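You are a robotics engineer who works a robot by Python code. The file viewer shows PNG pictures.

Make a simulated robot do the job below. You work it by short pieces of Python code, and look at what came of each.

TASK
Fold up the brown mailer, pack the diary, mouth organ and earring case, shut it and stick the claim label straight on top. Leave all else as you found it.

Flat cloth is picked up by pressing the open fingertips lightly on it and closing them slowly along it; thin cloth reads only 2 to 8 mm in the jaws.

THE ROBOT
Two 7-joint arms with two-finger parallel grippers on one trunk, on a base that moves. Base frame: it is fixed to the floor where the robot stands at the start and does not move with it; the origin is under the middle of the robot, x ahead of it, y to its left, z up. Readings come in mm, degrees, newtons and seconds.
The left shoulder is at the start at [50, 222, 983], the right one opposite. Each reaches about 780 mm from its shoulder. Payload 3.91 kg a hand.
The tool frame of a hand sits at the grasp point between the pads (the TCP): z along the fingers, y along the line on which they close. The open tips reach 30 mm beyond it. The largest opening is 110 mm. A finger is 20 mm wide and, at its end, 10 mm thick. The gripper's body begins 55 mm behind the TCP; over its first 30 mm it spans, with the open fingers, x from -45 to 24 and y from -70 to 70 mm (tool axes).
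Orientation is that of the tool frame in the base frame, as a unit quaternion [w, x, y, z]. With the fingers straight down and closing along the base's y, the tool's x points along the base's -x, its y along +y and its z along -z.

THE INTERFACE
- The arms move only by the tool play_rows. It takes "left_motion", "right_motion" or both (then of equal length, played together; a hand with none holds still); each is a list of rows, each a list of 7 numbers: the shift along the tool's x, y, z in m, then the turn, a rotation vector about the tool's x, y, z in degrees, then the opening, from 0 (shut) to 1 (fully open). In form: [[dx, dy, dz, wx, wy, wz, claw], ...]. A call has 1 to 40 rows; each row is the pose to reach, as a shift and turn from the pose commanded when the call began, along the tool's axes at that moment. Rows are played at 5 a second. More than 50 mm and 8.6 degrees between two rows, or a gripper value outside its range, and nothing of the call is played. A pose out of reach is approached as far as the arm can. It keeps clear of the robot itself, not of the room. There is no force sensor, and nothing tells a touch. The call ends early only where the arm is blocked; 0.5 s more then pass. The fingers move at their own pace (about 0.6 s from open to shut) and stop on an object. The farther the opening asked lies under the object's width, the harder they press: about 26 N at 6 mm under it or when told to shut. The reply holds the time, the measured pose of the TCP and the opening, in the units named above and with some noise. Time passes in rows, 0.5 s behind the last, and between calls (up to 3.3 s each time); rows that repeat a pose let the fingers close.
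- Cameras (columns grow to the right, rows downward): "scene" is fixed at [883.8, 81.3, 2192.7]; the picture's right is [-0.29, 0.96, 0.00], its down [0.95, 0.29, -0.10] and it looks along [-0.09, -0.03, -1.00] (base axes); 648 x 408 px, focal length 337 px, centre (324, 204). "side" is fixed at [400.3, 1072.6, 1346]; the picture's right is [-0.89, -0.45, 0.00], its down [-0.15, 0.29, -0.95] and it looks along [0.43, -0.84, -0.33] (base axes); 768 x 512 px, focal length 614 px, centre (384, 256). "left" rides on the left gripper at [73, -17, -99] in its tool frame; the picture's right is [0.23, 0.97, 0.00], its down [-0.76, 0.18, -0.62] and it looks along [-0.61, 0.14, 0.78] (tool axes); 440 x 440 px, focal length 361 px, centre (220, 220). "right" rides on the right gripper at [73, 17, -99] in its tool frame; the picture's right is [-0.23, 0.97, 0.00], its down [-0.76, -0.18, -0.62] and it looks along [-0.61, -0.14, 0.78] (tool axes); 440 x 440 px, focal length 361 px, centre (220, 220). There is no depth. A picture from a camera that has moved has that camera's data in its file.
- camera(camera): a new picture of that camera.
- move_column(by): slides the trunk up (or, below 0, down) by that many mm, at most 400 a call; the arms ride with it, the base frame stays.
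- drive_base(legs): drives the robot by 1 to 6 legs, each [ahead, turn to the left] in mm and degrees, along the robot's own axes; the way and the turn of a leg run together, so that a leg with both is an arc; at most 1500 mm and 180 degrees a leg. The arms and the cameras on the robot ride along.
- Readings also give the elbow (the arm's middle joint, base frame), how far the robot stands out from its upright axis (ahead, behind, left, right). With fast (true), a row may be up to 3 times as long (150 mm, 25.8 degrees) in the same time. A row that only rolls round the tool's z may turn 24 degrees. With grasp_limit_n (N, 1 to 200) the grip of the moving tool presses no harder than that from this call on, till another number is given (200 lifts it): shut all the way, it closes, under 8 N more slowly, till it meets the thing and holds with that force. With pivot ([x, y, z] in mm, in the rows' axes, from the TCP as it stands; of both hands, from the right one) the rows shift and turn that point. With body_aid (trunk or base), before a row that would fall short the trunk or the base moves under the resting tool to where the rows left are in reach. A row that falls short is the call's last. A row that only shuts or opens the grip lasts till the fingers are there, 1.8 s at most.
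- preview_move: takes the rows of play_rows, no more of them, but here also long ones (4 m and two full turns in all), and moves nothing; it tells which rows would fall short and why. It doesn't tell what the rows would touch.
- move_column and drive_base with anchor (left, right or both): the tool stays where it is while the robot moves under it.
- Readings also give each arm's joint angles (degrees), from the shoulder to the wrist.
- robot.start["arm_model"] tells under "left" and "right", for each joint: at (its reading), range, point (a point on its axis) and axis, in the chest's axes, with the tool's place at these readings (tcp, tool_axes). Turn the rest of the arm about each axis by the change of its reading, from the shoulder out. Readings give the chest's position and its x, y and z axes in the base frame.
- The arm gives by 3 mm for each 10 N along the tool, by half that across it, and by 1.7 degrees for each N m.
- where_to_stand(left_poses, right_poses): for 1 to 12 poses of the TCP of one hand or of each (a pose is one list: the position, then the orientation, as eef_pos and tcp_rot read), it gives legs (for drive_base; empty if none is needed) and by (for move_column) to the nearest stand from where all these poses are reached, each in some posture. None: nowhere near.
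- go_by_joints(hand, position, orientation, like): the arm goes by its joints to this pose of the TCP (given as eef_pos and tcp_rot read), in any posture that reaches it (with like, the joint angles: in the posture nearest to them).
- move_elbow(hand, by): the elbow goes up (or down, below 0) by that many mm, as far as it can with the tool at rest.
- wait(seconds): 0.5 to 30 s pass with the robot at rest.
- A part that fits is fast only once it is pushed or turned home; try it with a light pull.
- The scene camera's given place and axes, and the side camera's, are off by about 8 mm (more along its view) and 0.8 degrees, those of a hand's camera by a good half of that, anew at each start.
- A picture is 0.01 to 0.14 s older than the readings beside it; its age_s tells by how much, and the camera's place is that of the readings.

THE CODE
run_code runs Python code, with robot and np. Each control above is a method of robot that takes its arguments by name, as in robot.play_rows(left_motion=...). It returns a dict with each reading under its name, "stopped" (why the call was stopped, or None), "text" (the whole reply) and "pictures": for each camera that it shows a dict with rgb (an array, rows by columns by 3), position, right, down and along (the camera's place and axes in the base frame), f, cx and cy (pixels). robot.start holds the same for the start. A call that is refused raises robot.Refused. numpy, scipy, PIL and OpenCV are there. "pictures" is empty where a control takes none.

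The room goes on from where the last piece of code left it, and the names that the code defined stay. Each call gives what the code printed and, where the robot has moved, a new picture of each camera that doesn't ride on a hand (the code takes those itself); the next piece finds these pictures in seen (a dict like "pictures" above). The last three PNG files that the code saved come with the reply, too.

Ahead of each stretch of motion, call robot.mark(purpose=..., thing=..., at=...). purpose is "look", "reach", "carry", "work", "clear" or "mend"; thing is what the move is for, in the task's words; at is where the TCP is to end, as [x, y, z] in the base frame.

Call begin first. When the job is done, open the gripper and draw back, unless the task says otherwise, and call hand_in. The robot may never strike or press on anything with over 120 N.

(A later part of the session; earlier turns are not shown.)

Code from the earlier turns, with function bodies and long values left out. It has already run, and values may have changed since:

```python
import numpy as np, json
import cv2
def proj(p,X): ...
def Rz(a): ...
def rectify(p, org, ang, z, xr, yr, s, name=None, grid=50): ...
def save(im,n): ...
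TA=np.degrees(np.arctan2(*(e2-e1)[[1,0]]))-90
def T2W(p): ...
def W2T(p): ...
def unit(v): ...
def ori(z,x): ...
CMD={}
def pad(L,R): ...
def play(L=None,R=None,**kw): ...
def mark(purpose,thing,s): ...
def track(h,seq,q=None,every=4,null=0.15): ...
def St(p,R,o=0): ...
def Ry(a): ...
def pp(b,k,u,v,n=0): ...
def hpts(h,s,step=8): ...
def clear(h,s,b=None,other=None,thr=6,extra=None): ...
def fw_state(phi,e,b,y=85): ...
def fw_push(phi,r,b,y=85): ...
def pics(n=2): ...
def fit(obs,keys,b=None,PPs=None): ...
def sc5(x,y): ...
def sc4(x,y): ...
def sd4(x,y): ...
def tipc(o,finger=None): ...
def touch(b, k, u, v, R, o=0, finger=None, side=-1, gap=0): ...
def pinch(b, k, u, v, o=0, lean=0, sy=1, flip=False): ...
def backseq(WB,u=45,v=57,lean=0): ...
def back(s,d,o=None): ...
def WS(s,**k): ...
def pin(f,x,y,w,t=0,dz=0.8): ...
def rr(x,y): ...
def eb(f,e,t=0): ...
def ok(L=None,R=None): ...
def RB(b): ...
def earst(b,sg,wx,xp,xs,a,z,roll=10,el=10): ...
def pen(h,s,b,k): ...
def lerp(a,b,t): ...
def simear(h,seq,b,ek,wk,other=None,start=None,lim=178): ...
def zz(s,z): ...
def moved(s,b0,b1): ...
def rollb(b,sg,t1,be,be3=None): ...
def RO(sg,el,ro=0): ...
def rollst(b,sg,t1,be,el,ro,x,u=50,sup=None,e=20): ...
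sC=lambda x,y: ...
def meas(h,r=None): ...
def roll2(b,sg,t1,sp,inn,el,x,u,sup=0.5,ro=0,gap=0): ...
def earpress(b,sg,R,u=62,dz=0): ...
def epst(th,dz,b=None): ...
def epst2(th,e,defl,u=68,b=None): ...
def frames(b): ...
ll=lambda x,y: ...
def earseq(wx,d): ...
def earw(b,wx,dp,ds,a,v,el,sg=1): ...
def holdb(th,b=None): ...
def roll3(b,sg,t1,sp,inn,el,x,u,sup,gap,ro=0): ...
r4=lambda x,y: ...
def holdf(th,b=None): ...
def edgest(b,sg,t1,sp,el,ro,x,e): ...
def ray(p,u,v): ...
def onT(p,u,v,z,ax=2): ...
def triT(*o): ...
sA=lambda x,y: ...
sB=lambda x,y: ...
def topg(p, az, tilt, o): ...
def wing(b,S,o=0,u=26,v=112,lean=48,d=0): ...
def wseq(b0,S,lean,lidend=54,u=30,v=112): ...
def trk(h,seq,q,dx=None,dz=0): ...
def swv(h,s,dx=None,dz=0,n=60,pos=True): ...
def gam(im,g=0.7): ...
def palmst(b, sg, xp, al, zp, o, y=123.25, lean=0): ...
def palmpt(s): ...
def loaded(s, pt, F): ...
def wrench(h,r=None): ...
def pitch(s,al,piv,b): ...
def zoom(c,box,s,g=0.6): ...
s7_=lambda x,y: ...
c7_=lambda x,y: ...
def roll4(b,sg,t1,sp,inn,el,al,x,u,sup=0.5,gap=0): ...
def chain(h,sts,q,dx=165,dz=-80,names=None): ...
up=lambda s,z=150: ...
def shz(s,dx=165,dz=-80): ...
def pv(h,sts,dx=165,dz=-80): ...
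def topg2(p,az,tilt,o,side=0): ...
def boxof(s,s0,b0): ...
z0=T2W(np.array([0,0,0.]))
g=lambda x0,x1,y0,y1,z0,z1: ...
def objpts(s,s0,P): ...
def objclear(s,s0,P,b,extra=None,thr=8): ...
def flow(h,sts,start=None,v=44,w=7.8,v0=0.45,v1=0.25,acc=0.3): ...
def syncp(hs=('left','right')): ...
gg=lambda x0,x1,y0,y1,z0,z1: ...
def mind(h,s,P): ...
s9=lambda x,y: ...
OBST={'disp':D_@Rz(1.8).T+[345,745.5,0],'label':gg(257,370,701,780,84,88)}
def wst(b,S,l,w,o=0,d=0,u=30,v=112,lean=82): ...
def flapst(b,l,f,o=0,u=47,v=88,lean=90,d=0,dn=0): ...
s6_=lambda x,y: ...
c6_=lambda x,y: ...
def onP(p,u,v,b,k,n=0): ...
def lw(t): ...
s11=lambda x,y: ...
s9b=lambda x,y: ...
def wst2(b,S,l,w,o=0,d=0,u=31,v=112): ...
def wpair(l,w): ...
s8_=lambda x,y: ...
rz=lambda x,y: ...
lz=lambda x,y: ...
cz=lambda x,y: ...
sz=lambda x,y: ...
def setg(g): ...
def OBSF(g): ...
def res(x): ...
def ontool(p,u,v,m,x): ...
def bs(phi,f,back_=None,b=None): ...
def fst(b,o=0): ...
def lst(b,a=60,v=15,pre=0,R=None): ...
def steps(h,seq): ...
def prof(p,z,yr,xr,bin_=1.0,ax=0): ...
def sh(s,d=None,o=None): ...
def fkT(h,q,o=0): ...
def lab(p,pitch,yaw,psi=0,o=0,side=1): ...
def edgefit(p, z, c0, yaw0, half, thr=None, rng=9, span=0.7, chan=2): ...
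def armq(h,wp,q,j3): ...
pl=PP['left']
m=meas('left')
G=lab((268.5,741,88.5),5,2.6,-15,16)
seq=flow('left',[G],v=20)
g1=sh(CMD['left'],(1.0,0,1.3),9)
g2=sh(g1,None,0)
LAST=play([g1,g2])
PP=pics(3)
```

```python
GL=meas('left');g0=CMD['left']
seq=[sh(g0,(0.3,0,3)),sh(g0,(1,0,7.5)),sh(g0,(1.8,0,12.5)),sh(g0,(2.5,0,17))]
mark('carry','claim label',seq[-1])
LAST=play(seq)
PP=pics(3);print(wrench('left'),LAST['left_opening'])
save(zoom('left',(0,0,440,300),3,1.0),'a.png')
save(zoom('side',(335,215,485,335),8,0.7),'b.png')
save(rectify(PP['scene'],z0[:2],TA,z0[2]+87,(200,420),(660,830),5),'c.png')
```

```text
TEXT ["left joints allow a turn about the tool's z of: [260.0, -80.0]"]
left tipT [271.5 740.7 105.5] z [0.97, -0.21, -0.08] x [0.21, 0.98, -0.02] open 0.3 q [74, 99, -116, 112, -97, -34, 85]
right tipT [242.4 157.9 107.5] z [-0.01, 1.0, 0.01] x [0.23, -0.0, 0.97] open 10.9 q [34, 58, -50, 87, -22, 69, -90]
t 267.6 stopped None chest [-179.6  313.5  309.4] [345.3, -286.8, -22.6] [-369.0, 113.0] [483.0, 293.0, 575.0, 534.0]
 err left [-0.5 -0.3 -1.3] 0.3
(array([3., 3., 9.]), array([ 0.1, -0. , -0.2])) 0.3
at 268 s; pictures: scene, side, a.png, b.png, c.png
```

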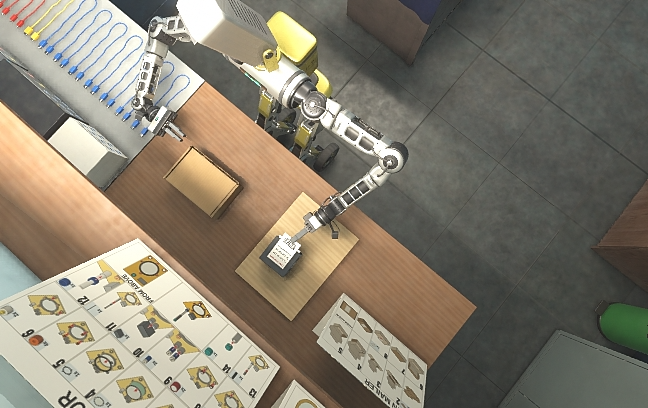

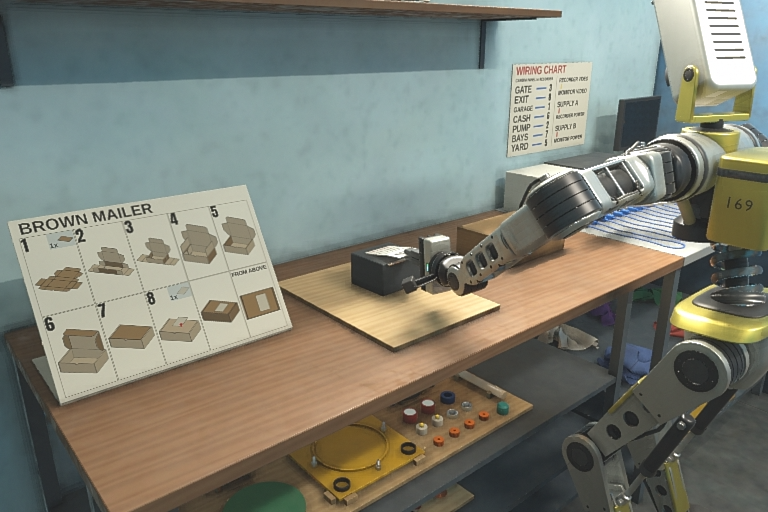

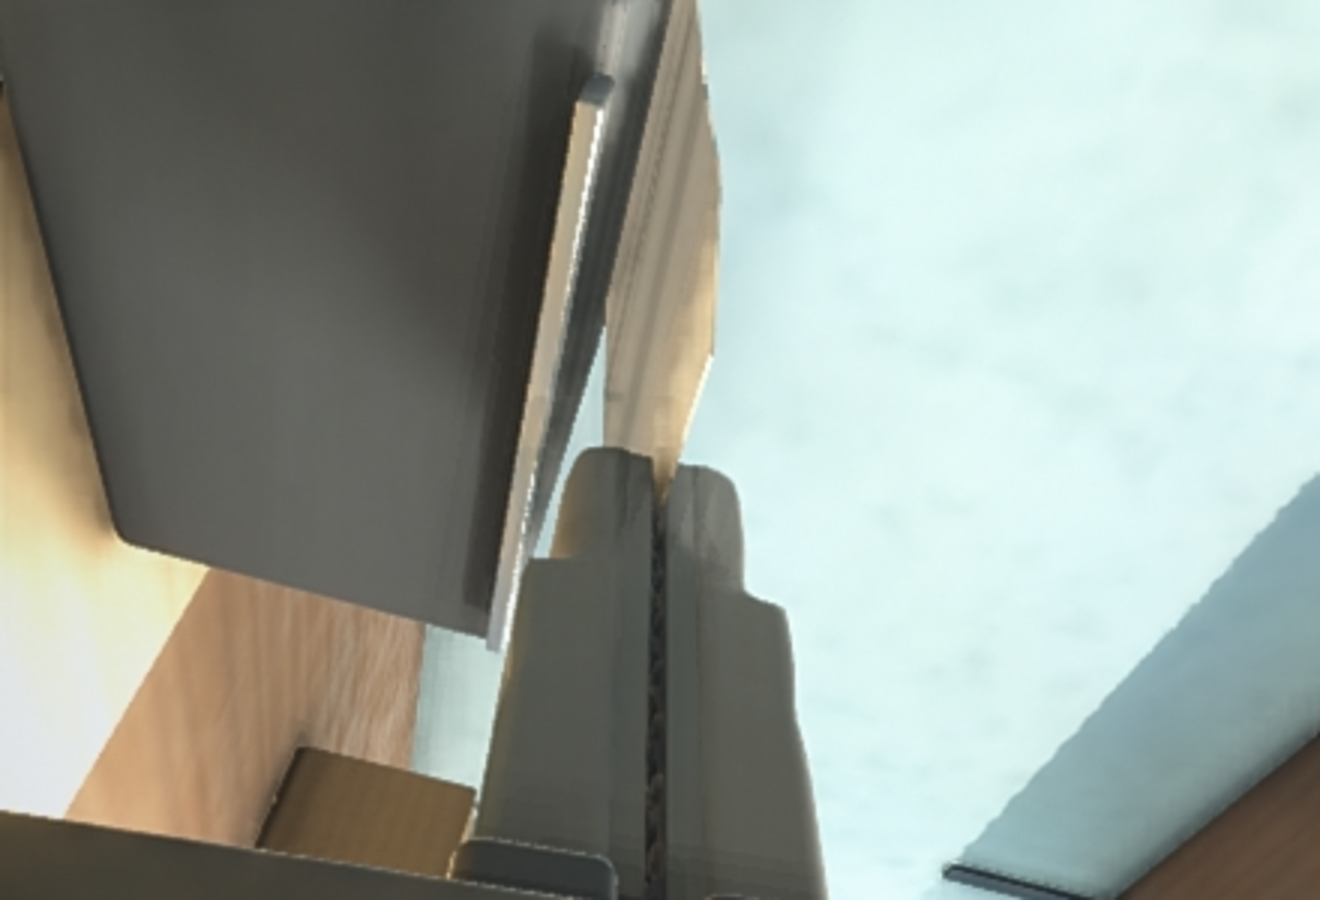

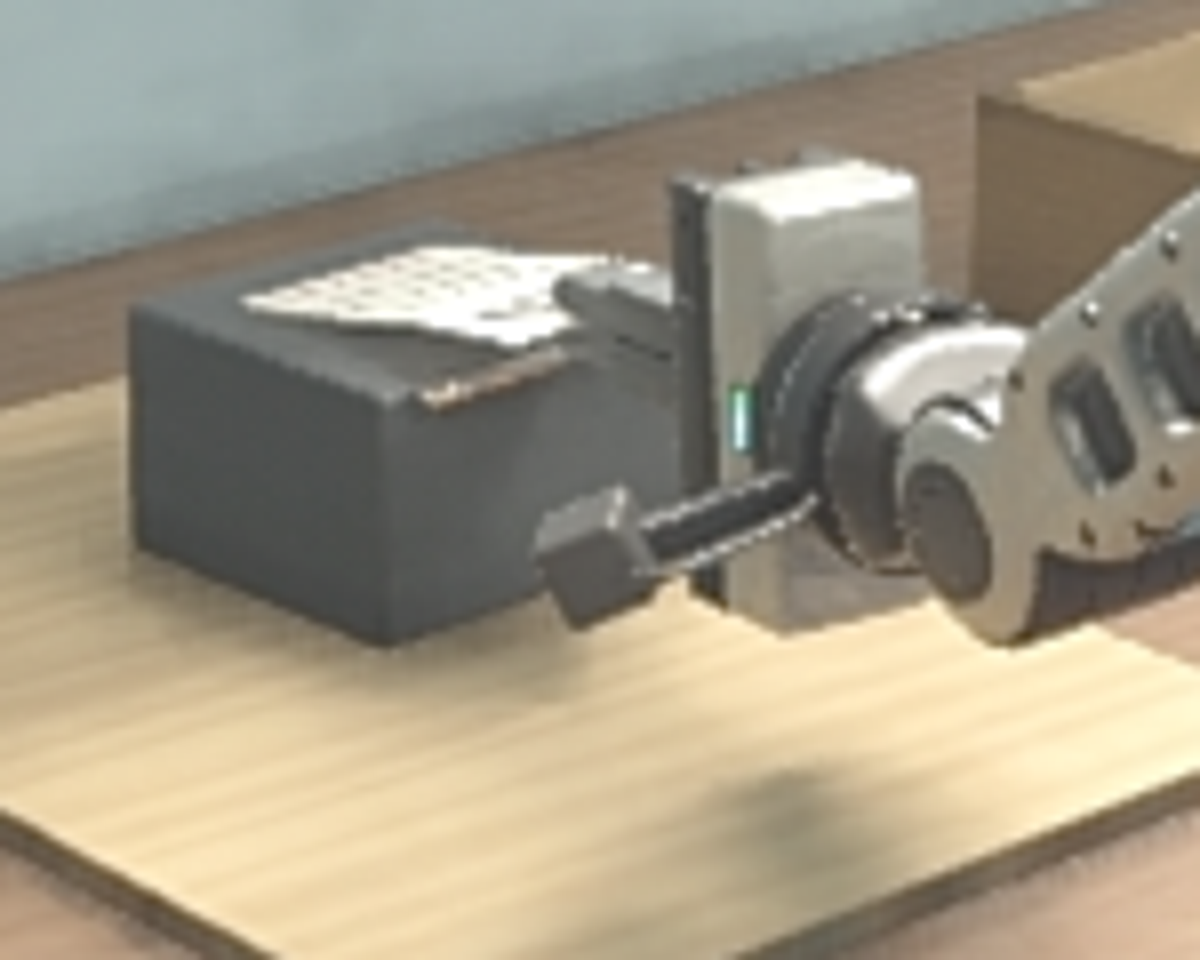

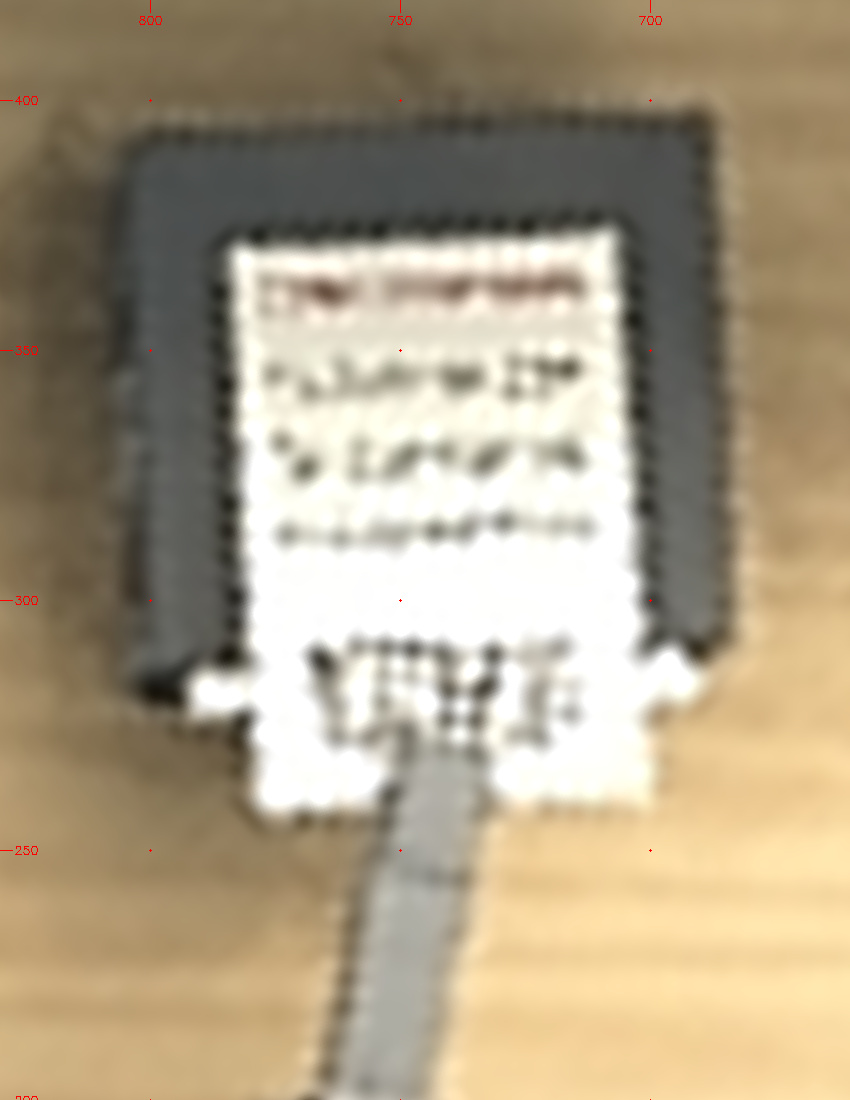

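```python
g0=CMD['left']
seq=flow('left',[sh(g0,(1,0,22)),sh(g0,(2,-4,42))],v=14)
mark('carry','claim label',seq[-1])
LAST=play(seq)
PP=pics(3);print(wrench('left'),LAST['left_opening'])
save(zoom('left',(0,0,440,300),3,1.0),'a.png')
save(zoom('side',(345,210,455,300),12,0.8),'b.png')
save(rectify(PP['scene'],z0[:2],TA,z0[2]+135,(200,420),(660,830),5),'c.png')
```

```text
TEXT ["left joints allow a turn about the tool's z of: [310.0, -80.0]"]
left tipT [273.6 737.3 146.1] z [0.97, -0.21, -0.09] x [0.21, 0.98, -0.03] open 0.3 q [77, 105, -109, 117, -96, -25, 86]
right tipT [242.3 157.7 107.5] z [-0.01, 1.0, 0.01] x [0.23, -0.0, 0.97] open 10.9 q [34, 58, -50, 87, -21, 69, -89]
t 269.1 stopped None chest [-179.   313.5  306.8] [345.3, -286.8, -22.6] [-369.0, 113.0] [482.0, 293.0, 571.0, 534.0]
 err left [-0.4  0.3 -2.7] 0.2
(array([ 2., -1., 18.]), array([ 0.1, -0.1, -0.1])) 0.3
at 269 s; pictures: scene, side, a.png, b.png, c.png
```

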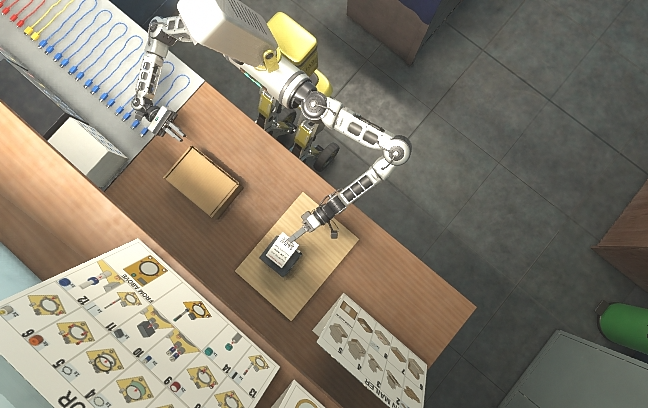

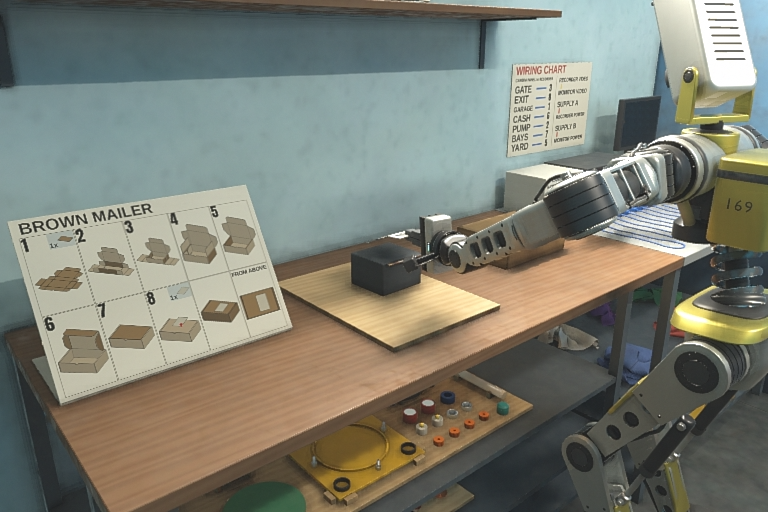

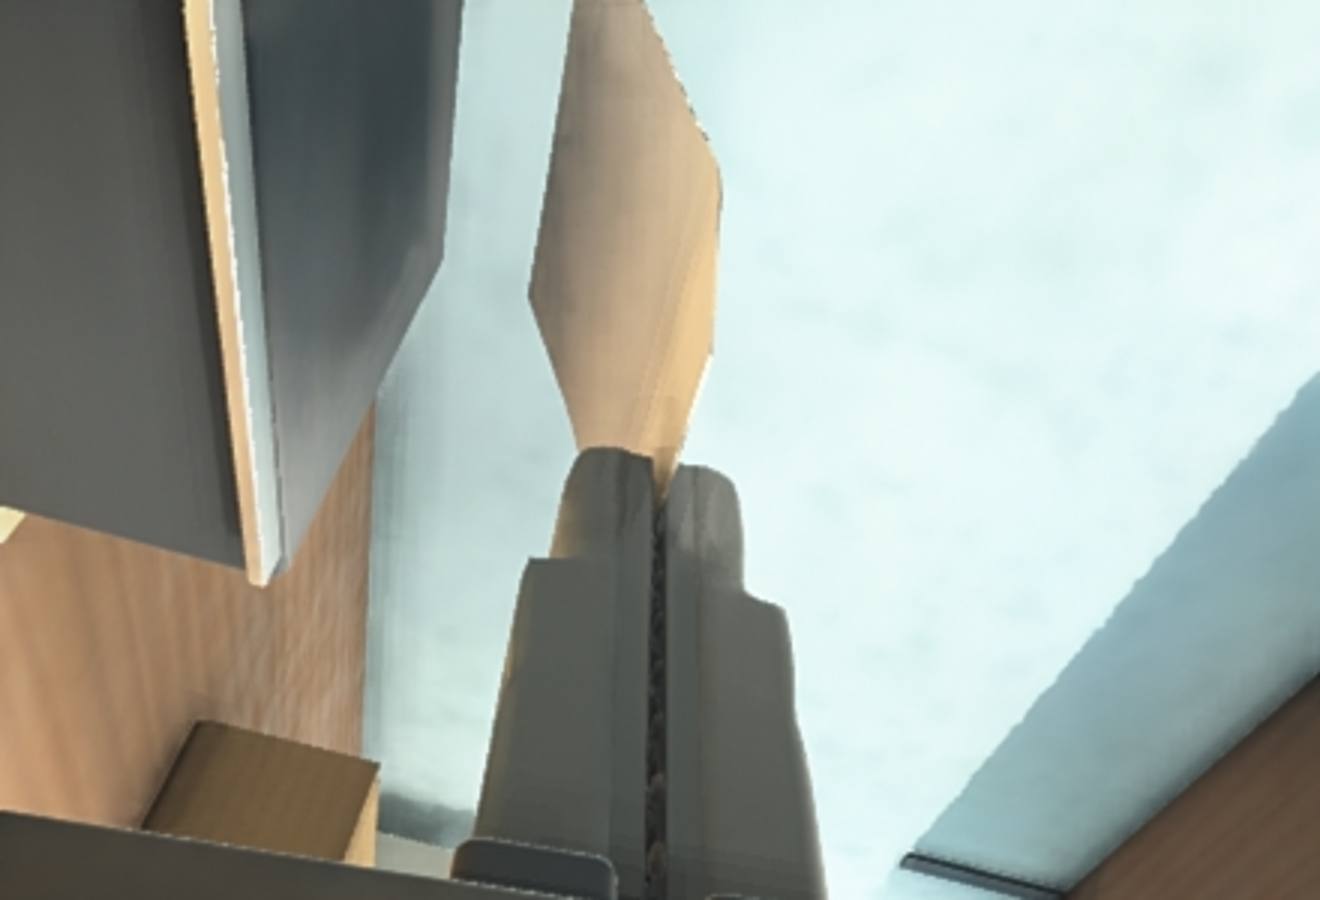

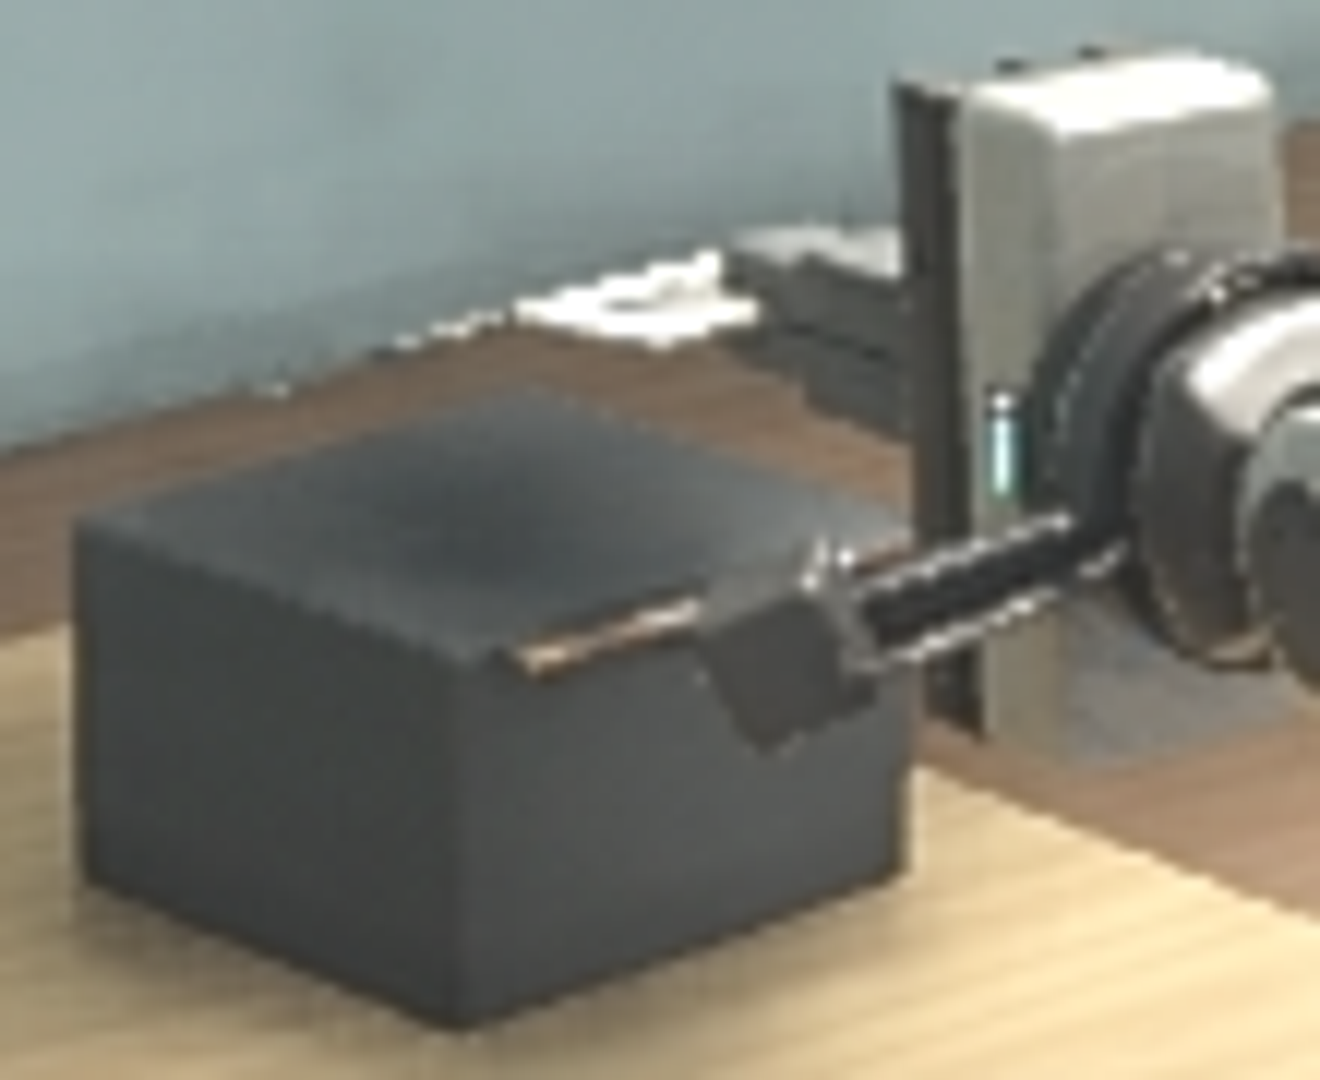

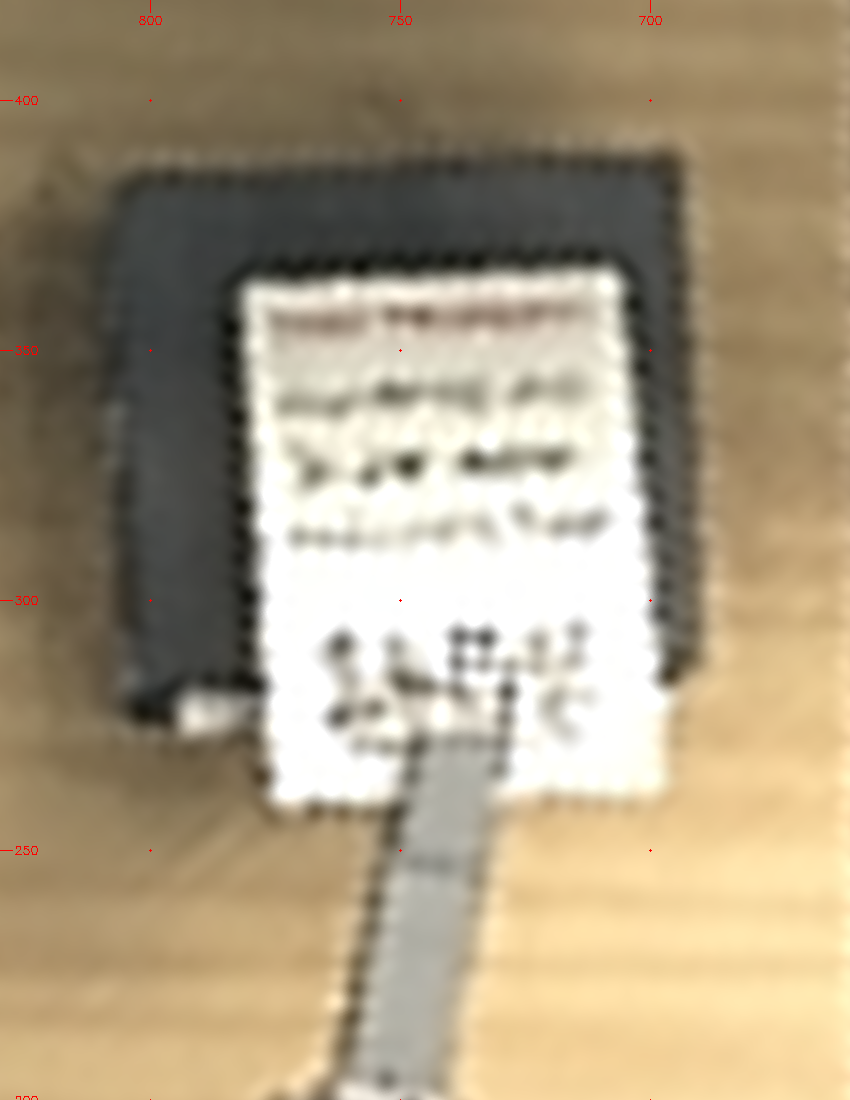

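```python
pl=PP['left'];ps=PP['scene'];m=meas('left')
def scp(x,y,z): return proj(ps,T2W([x,y,z]))
print('BR',triT((ps,*scp(366.5,706.5,135)),(pl,530/3,297/3)))
print('BL',triT((ps,*scp(363.3,781.3,135)),(PP['side'],345+268/12,210+393/12)))
print('FL',triT((ps,*scp(258.5,775.5,135)),(PP['side'],345+660/12,210+345/12)),triT((ps,*scp(258.5,775.5,135)),(pl,712/3,352/3)))
print('jointL',triT((PP['side'],345+515/12,210+308/12),(pl,720/3,170/3)))
for z in (105,147): print(z,edgefit(ps,z,np.array([312,740]),2.6,(53,38.5)))
# lid edges
def lidfit(p,z=79.5):
    out={}
    img=p['rgb'].astype(np.float32)@np.array([0.4,0.5,0.1],np.float32)
    def samp(X):
        uv=proj(p,np.array([T2W(x) for x in X])).astype(np.float32)-0.5;return cv2.remap(img,uv[None,:,0],uv[None,:,1],cv2.INTER_CUBIC)[0]
    # dark gaps: left, right, front ; step: back
    for k,ax,c,ts in (('gapL',1,433,np.arange(260,395,3.)),('gapR',1,199,np.arange(262,398,3.)),('gapF',0,244,np.r_[215:285:3.,350:420:3.])):
        pts=[]
        for t in ts:
            d=np.linspace(-7,7,57);cc=c+(0.026*(t-325) if ax==1 else -0.026*(t-316))
            X=[[t,cc+e,z] if ax==1 else [cc+e,t,z] for e in d];v=samp(X);w=np.maximum(0,np.percentile(v,45)-v)
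            pts.append((t,cc+(w*d).sum()/w.sum()))
        pts=np.array(pts);a,b_=np.polyfit(pts[:,0]-(325 if ax==1 else 316),pts[:,1],1);out[k]=(round(b_,1),round(np.degrees(a)*(1 if ax==1 else -1),2))
    pts=[]
    for t in np.arange(215,420,3.):
        d=np.linspace(-8,8,65);cc=407-0.026*(t-316);v=samp([[cc+e,t,z+1] for e in d]);mm=(v[:8].mean()+v[-8:].mean())/2;i=np.where(v>mm)[0].max();pts.append((t,cc+d[i]))
    pts=np.array(pts);a,b_=np.polyfit(pts[:,0]-316,pts[:,1],1);out['back']=(round(b_,1),round(-np.degrees(a),2))
    return out
print(lidfit(ps))
```

```text
BR (array([368.6, 702.6, 114.8]), [1.8, 1.8])
BL (array([366.5, 779.9, 113.6]), [0.1, 0.1])
FL (array([258.3, 777.1, 147.7]), [1.0, 1.0]) (array([257.2, 775.7, 147.6]), [0.8, 0.8])
jointL (array([303.5, 771.9, 143.9]), [1.2, 1.2])
105 {'far': (np.float64(57.5), np.float64(2.72), 26, np.float64(0.24)), 'near': (np.float64(49.1), np.float64(2.46), 15, np.float64(0.29)), 'left': (np.float64(36.4), np.float64(3.14), 27, np.float64(0.33)), 'right': (np.float64(43.1), np.float64(5.02), 27, np.float64(0.36))}
147 {'far': (np.float64(50.9), np.float64(2.39), 29, np.float64(0.26)), 'near': (np.float64(52.0), np.float64(2.15), 15, np.float64(0.27)), 'left': (np.float64(39.5), np.float64(3.44), 27, np.float64(0.31)), 'right': (np.float64(37.5), np.float64(5.97), 25, np.float64(0.37))}
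{'gapL': (np.float64(432.8), np.float64(1.56)), 'gapR': (np.float64(198.7), np.float64(1.39)), 'gapF': (np.float64(242.6), np.float64(1.62)), 'back': (np.float64(406.9), np.float64(1.7))}
at 269 s; pictures: none, as the robot has not moved
```

```python
bC=dict(bs(-1.9,90,89),x=324.0,y=315.75,yaw=1.55,front=86);print(pp(bC,'lid',0,0,-1.2),pp(bC,'lid',157.7,0,-1.2),pp(bC,'front',76,0,0))
YW=1.75
H1=lab((290.5,294.7,128),5,YW,-15)
Ls=flow('left',[lab((298,660,152),5,2.4,-15),lab((312,520,150),5,2.1,-15),lab((302,380,143),5,1.9,-15),H1],v=34,v0=0.3,v1=0.15,acc=0.22)
def rp(p,pitch=60,o=0,yaw=1.55,roll=0):
    c,s=np.cos(np.radians(pitch)),np.sin(np.radians(pitch))
    return St(p,Rz(yaw)@Ry(roll)@ori((0,c,-s),(0,s,c)),o)
RW=rp((352,228,128),60,30,roll=-1.9)
a=lerp(CMD['right'],RW,0.4);a['p']=np.array([285,170,135.])
Rs=flow('right',[a,RW],v=20,w=5)
print(len(Ls),len(Rs),steps('left',Ls),steps('right',Rs))
track('left',Ls,every=3);track('right',Rs,every=4)
S,n=pad(Ls,Rs)
for i in range(0,n,2): print(i,clear('left',S['left'][i],bC,S['right'][i],thr=15,extra={'disp':OBST['disp']}),'|',clear('right',S['right'][i],bC,thr=15))
print(ok(Ls,Rs))
```

```text
[407.3 318.   80.8] [249.7 313.7  75.5] [236.7 313.4  78.7]
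17 15 (np.float64(33.4), np.float64(0.1)) (np.float64(13.8), np.float64(4.8))
  left 2 [  75.   99. -107.  122.  -73.  -26.   62.] m 22 e 0.0
  left 5 [  71.   85. -103.  131.  -44.  -41.   31.] m 13 e 0.0
  left 8 [  68.   65. -100.  134.  -32.  -60.   16.] m 10 e 0.0
  left 11 [ 63.  43. -97. 131. -28. -77.   6.] m 13 e 0.0
  left 14 [ 58.  26. -95. 123. -29. -85.   0.] m 21 e 0.0
  left 16 [ 55.  23. -93. 121. -31. -85.  -2.] m 23 e 0.0
  right 3 [ 49.  59. -55.  90. -36.  67. -76.] m 48 e 0.0
  right 7 [ 65.  52. -63.  87. -54.  70. -63.] m 45 e 0.0
  right 11 [ 79.  41. -73.  82. -70.  74. -53.] m 41 e 0.0
  right 14 [ 84.  35. -78.  79. -75.  76. -50.] m 39 e 0.0
0  | 
2  | 
4  | 
6  | 
8  | 
10  | 
12  | 
14  | 
16  | 
preview 17 rows: every row is in reach
True
at 269 s; pictures: scene, side
```

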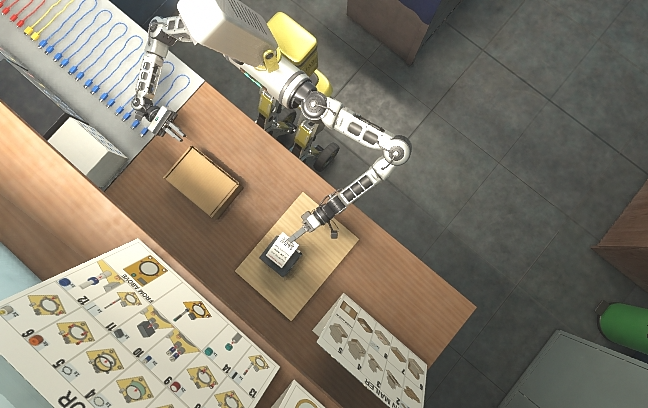

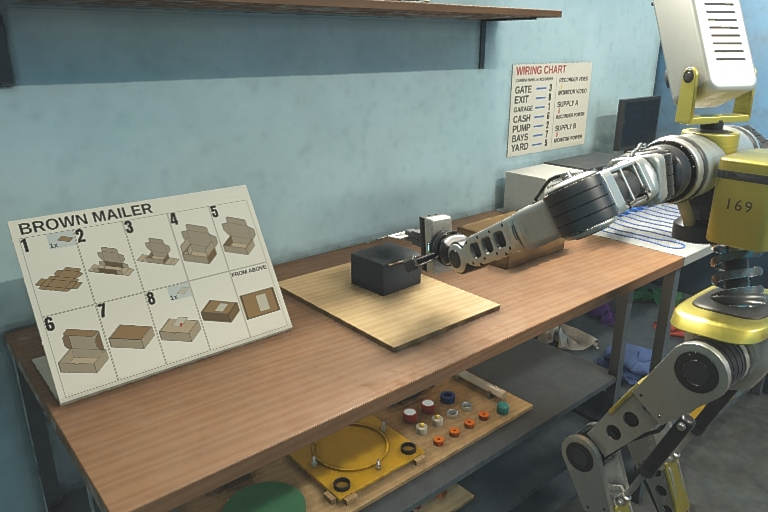

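```python
mark('carry','claim label',H1)
LAST=play(Ls,Rs)
PP=pics(3);print(LAST['left_opening'],W2T(LAST['left_elbow']))
save(np.hstack([zoom('left',(0,0,440,440),2,1.0),zoom('right',(0,0,440,440),2,1.0)]),'a.png')
save(zoom('side',(445,160,595,290),9,0.7),'b.png')
save(rectify(PP['scene'],z0[:2],TA,z0[2]+90,(200,440),(160,470),4),'c.png')
```

```text
TEXT ["left joints allow a turn about the tool's z of: [240.0, -210.0]", "right joints allow a turn about the tool's z of: [250.0, -120.0]"]
left tipT [291.8 294.2 128.8] z [0.97, -0.23, -0.09] x [0.22, 0.97, -0.02] open 0.3 q [70, 20, -106, 121, -24, -92, 11]
right tipT [351.9 229.7 127.8] z [0.01, 0.5, -0.86] x [-0.04, 0.86, 0.5] open 30.0 q [82, 34, -75, 79, -77, 78, -50]
t 272.9 stopped None chest [-178.9  313.2  308.4] [345.3, -286.7, -22.6] [-369.0, 113.0] [586.0, 293.0, 368.0, 444.0]
 err left [ 1.3 -0.5  0.8] 0.2
 err right [-0.1  1.7 -0.2] 0.2
0.3 [135.8 619.2 204.6]
at 273 s; pictures: scene, side, a.png, b.png, c.png
```

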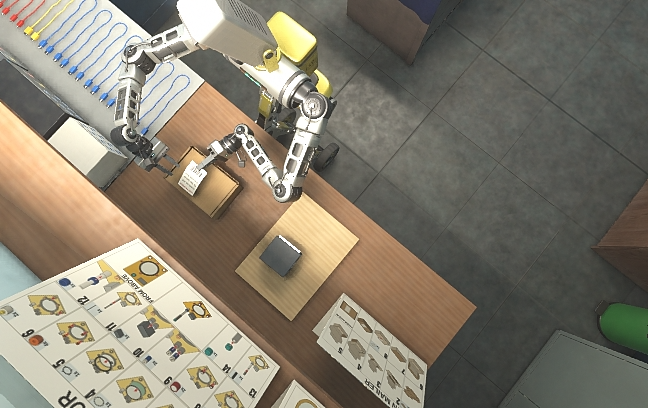

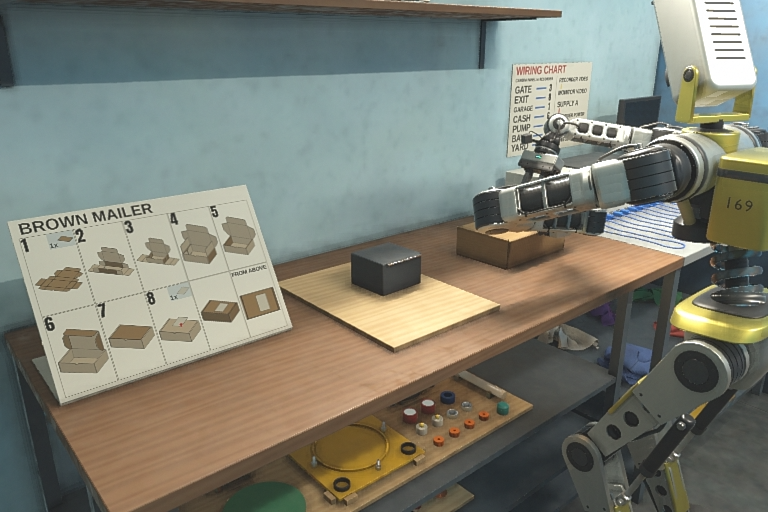

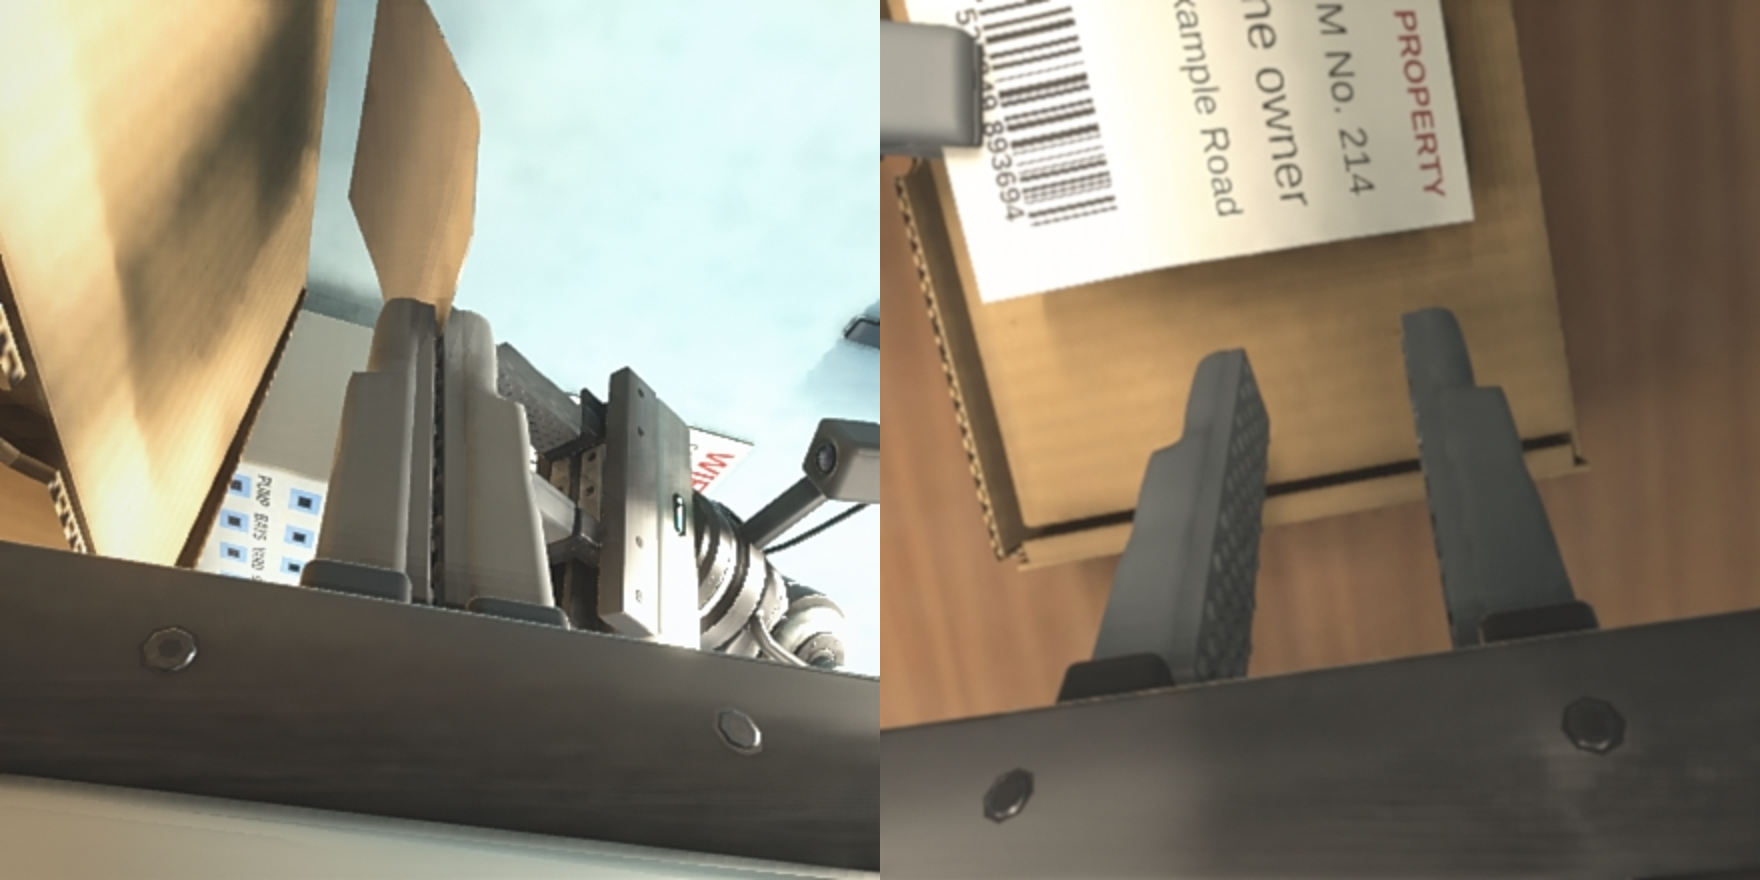

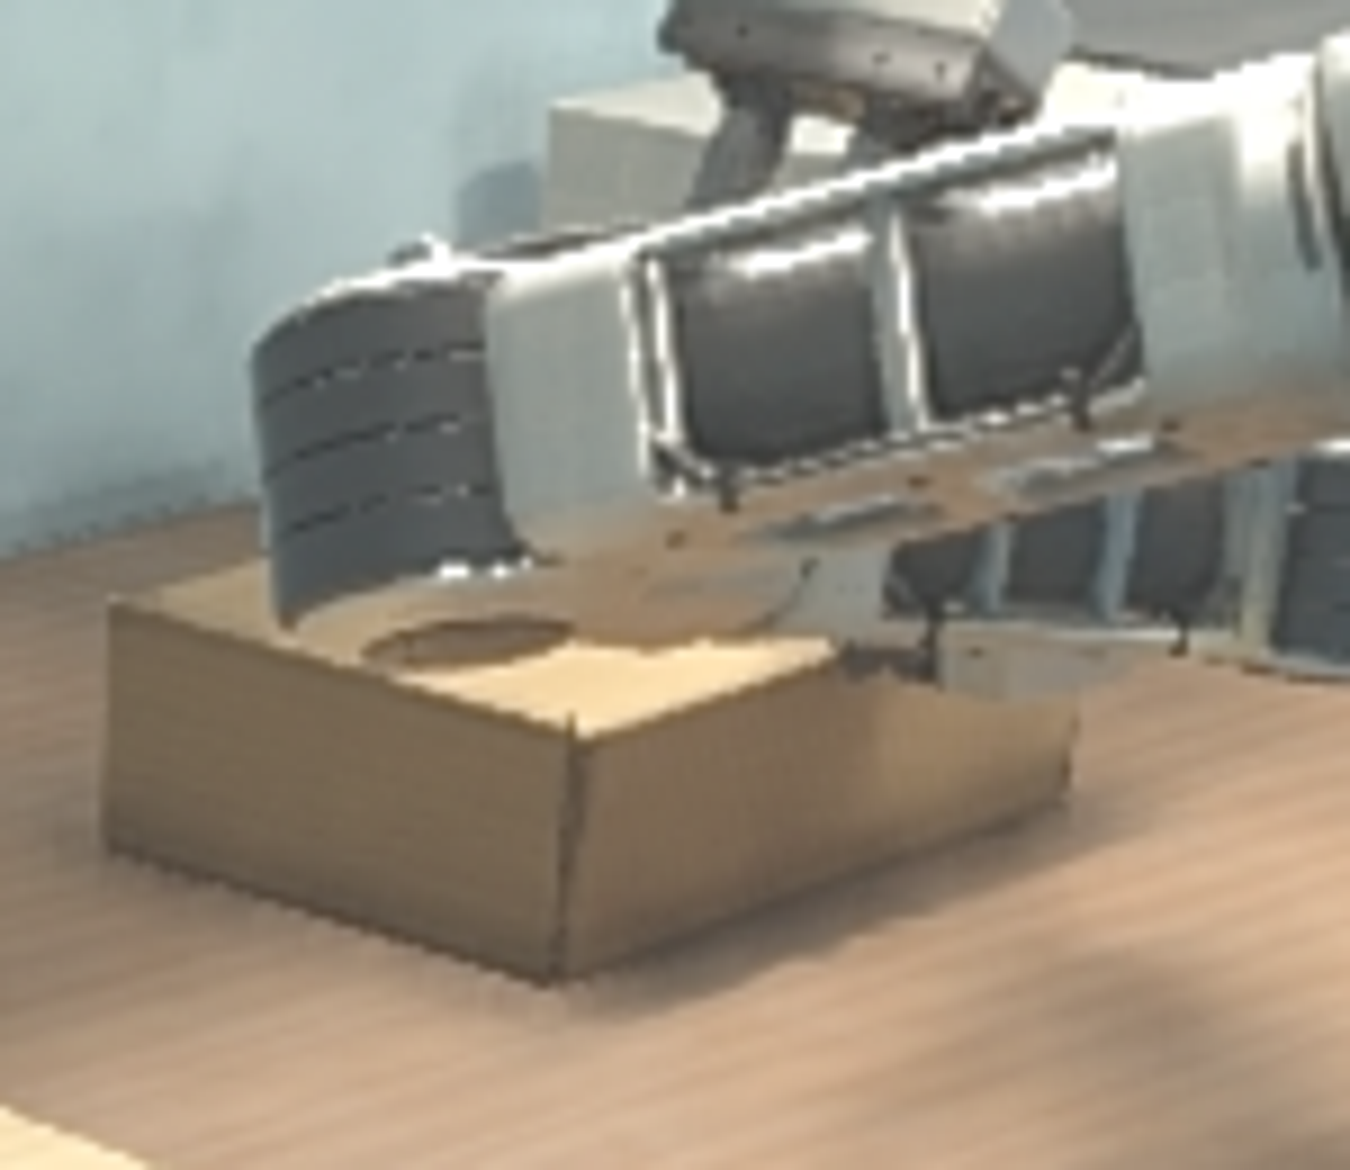

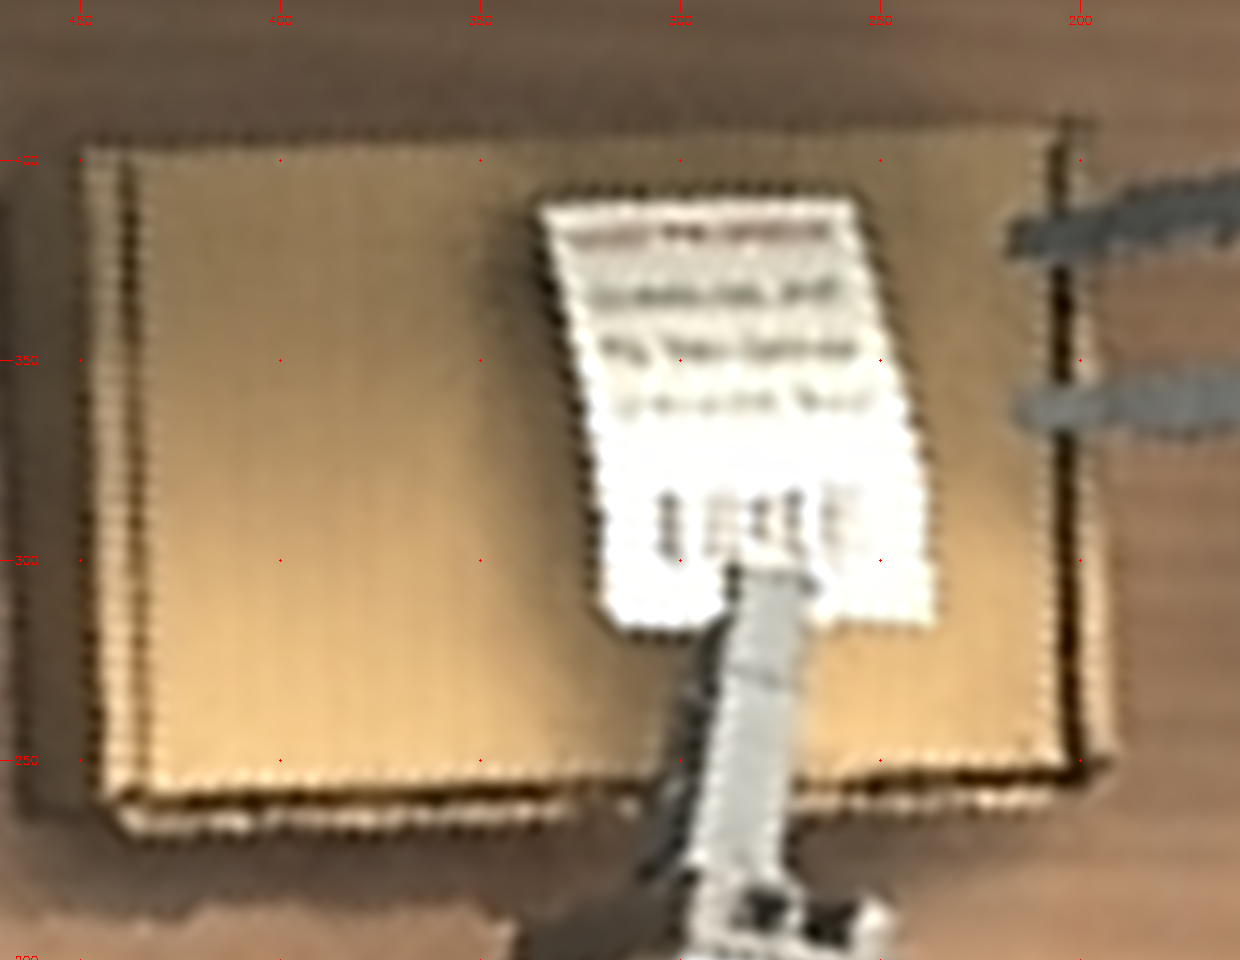

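```python
def linefit(p,a,b,z,w=4,n=40,ch=None,dark=False):
    img=p['rgb'].astype(np.float32);img=img.mean(-1) if ch is None else img@np.array(ch,np.float32)
    a=np.array(a,float);b=np.array(b,float);t=unit(b-a);nn=np.array([-t[1],t[0]]);P=[]
    for s in np.linspace(0,1,n):
        d=np.linspace(-w,w,8*w+1);X=(a+(b-a)*s+d[:,None]*nn-0.5).astype(np.float32)
        v=cv2.remap(img,X[None,:,0],X[None,:,1],cv2.INTER_CUBIC)[0]
        if dark: g=np.maximum(0,np.percentile(v,50)-v)**2;dd=d
        else: g=np.diff(v)**2;dd=(d[1:]+d[:-1])/2;g=g*(np.abs(dd-dd[g.argmax()])<1.6)
        P.append(onT(p,*(a+(b-a)*s+(g*dd).sum()/g.sum()*nn),z))
    P=np.array(P);c=P.mean(0);V=np.linalg.svd(P-c)[2];r=(P-c)@V[1]
    an=(np.degrees(np.arctan2(V[0][1],V[0][0]))+45)%90-45
    return c.round(1),round(an,2),round(r.std(),2)
pr=PP['right'];pl=PP['left'];ps=PP['scene']
print('BR',triT((pr,(1474-880)/2,219/2),(pl,350/2,197/2)))
print('FR',triT((pr,(984-880)/2,303/2),(ps,*proj(ps,T2W([284.5,236.5,90])))))
print('far',linefit(pr,(279,8),(296,104),97))
print('back',linefit(pr,(316,8),(344,205),80.7,ch=(0.2,0.8,0)))
print('rgap',linefit(pr,(196,246),(268,233),79,dark=True))
print('tabR',linefit(pr,(58,150),(150,134),128))
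print('near',linefit(pr,(35,85),(50,146),130))
print(meas('left')['p'],np.degrees(np.arctan2(meas('left')['R'][1,2],meas('left')['R'][0,2])))
```

```text
BR (array([387.7, 256.7,  93.9]), [0.5, 0.5])
FR (array([281.5, 254.6, 127.1]), [0.2, 0.2])
far (array([387.2, 280.8,  97. ]), np.float64(1.28), np.float64(0.06))
back (array([407.1, 256.5,  80.7]), np.float64(1.74), np.float64(0.09))
rgap (array([345.6, 196.9,  79. ]), np.float64(1.63), np.float64(0.05))
tabR (array([304.9, 254.8, 128. ]), np.float64(0.59), np.float64(0.05))
near (array([282.4, 269. , 130. ]), np.float64(1.73), np.float64(0.04))
[291.8 294.2 128.8] -13.101693666116965
at 273 s; pictures: none, as the robot has not moved
```

```python
YW=1.9
def lay(drop,pitch):
    reach=np.sqrt(100**2-drop**2);return lab((287.1-(reach-93.9),294.6-(reach-93.9)*0.028,79.2+drop),pitch,YW,-15)
Ls=[lab((289.5,294.7,124),5,1.8,-15),lab((287.8,294.6,118),5,1.9,-15),lay(34.3,5),lay(30,6),lay(27,7.5)]
mark('carry','claim label',Ls[-1])
LAST=play(Ls)
PP=pics(3)
save(np.hstack([zoom('left',(0,0,440,440),2,1.0),zoom('right',(0,0,440,440),2,1.0)]),'a.png')
save(rectify(PP['scene'],z0[:2],TA,z0[2]+80,(200,440),(160,470),4),'c.png')
```

```text
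TEXT ["left joints allow a turn about the tool's z of: [240.0, -210.0]"]
left tipT [285.6 293.5 104.6] z [0.97, -0.22, -0.12] x [0.22, 0.97, -0.04] open 0.3 q [67, 20, -107, 120, -24, -91, 12]
right tipT [351.8 229.6 127.7] z [0.01, 0.5, -0.86] x [-0.04, 0.86, 0.5] open 30.0 q [82, 34, -75, 79, -77, 78, -50]
t 274.2 stopped None chest [-178.9  313.2  308.3] [345.3, -286.8, -22.6] [-369.0, 113.0] [586.0, 293.0, 367.0, 444.0]
 err left [ 0.9 -1.  -1.6] 0.3
at 274 s; pictures: scene, side, a.png, c.png
```

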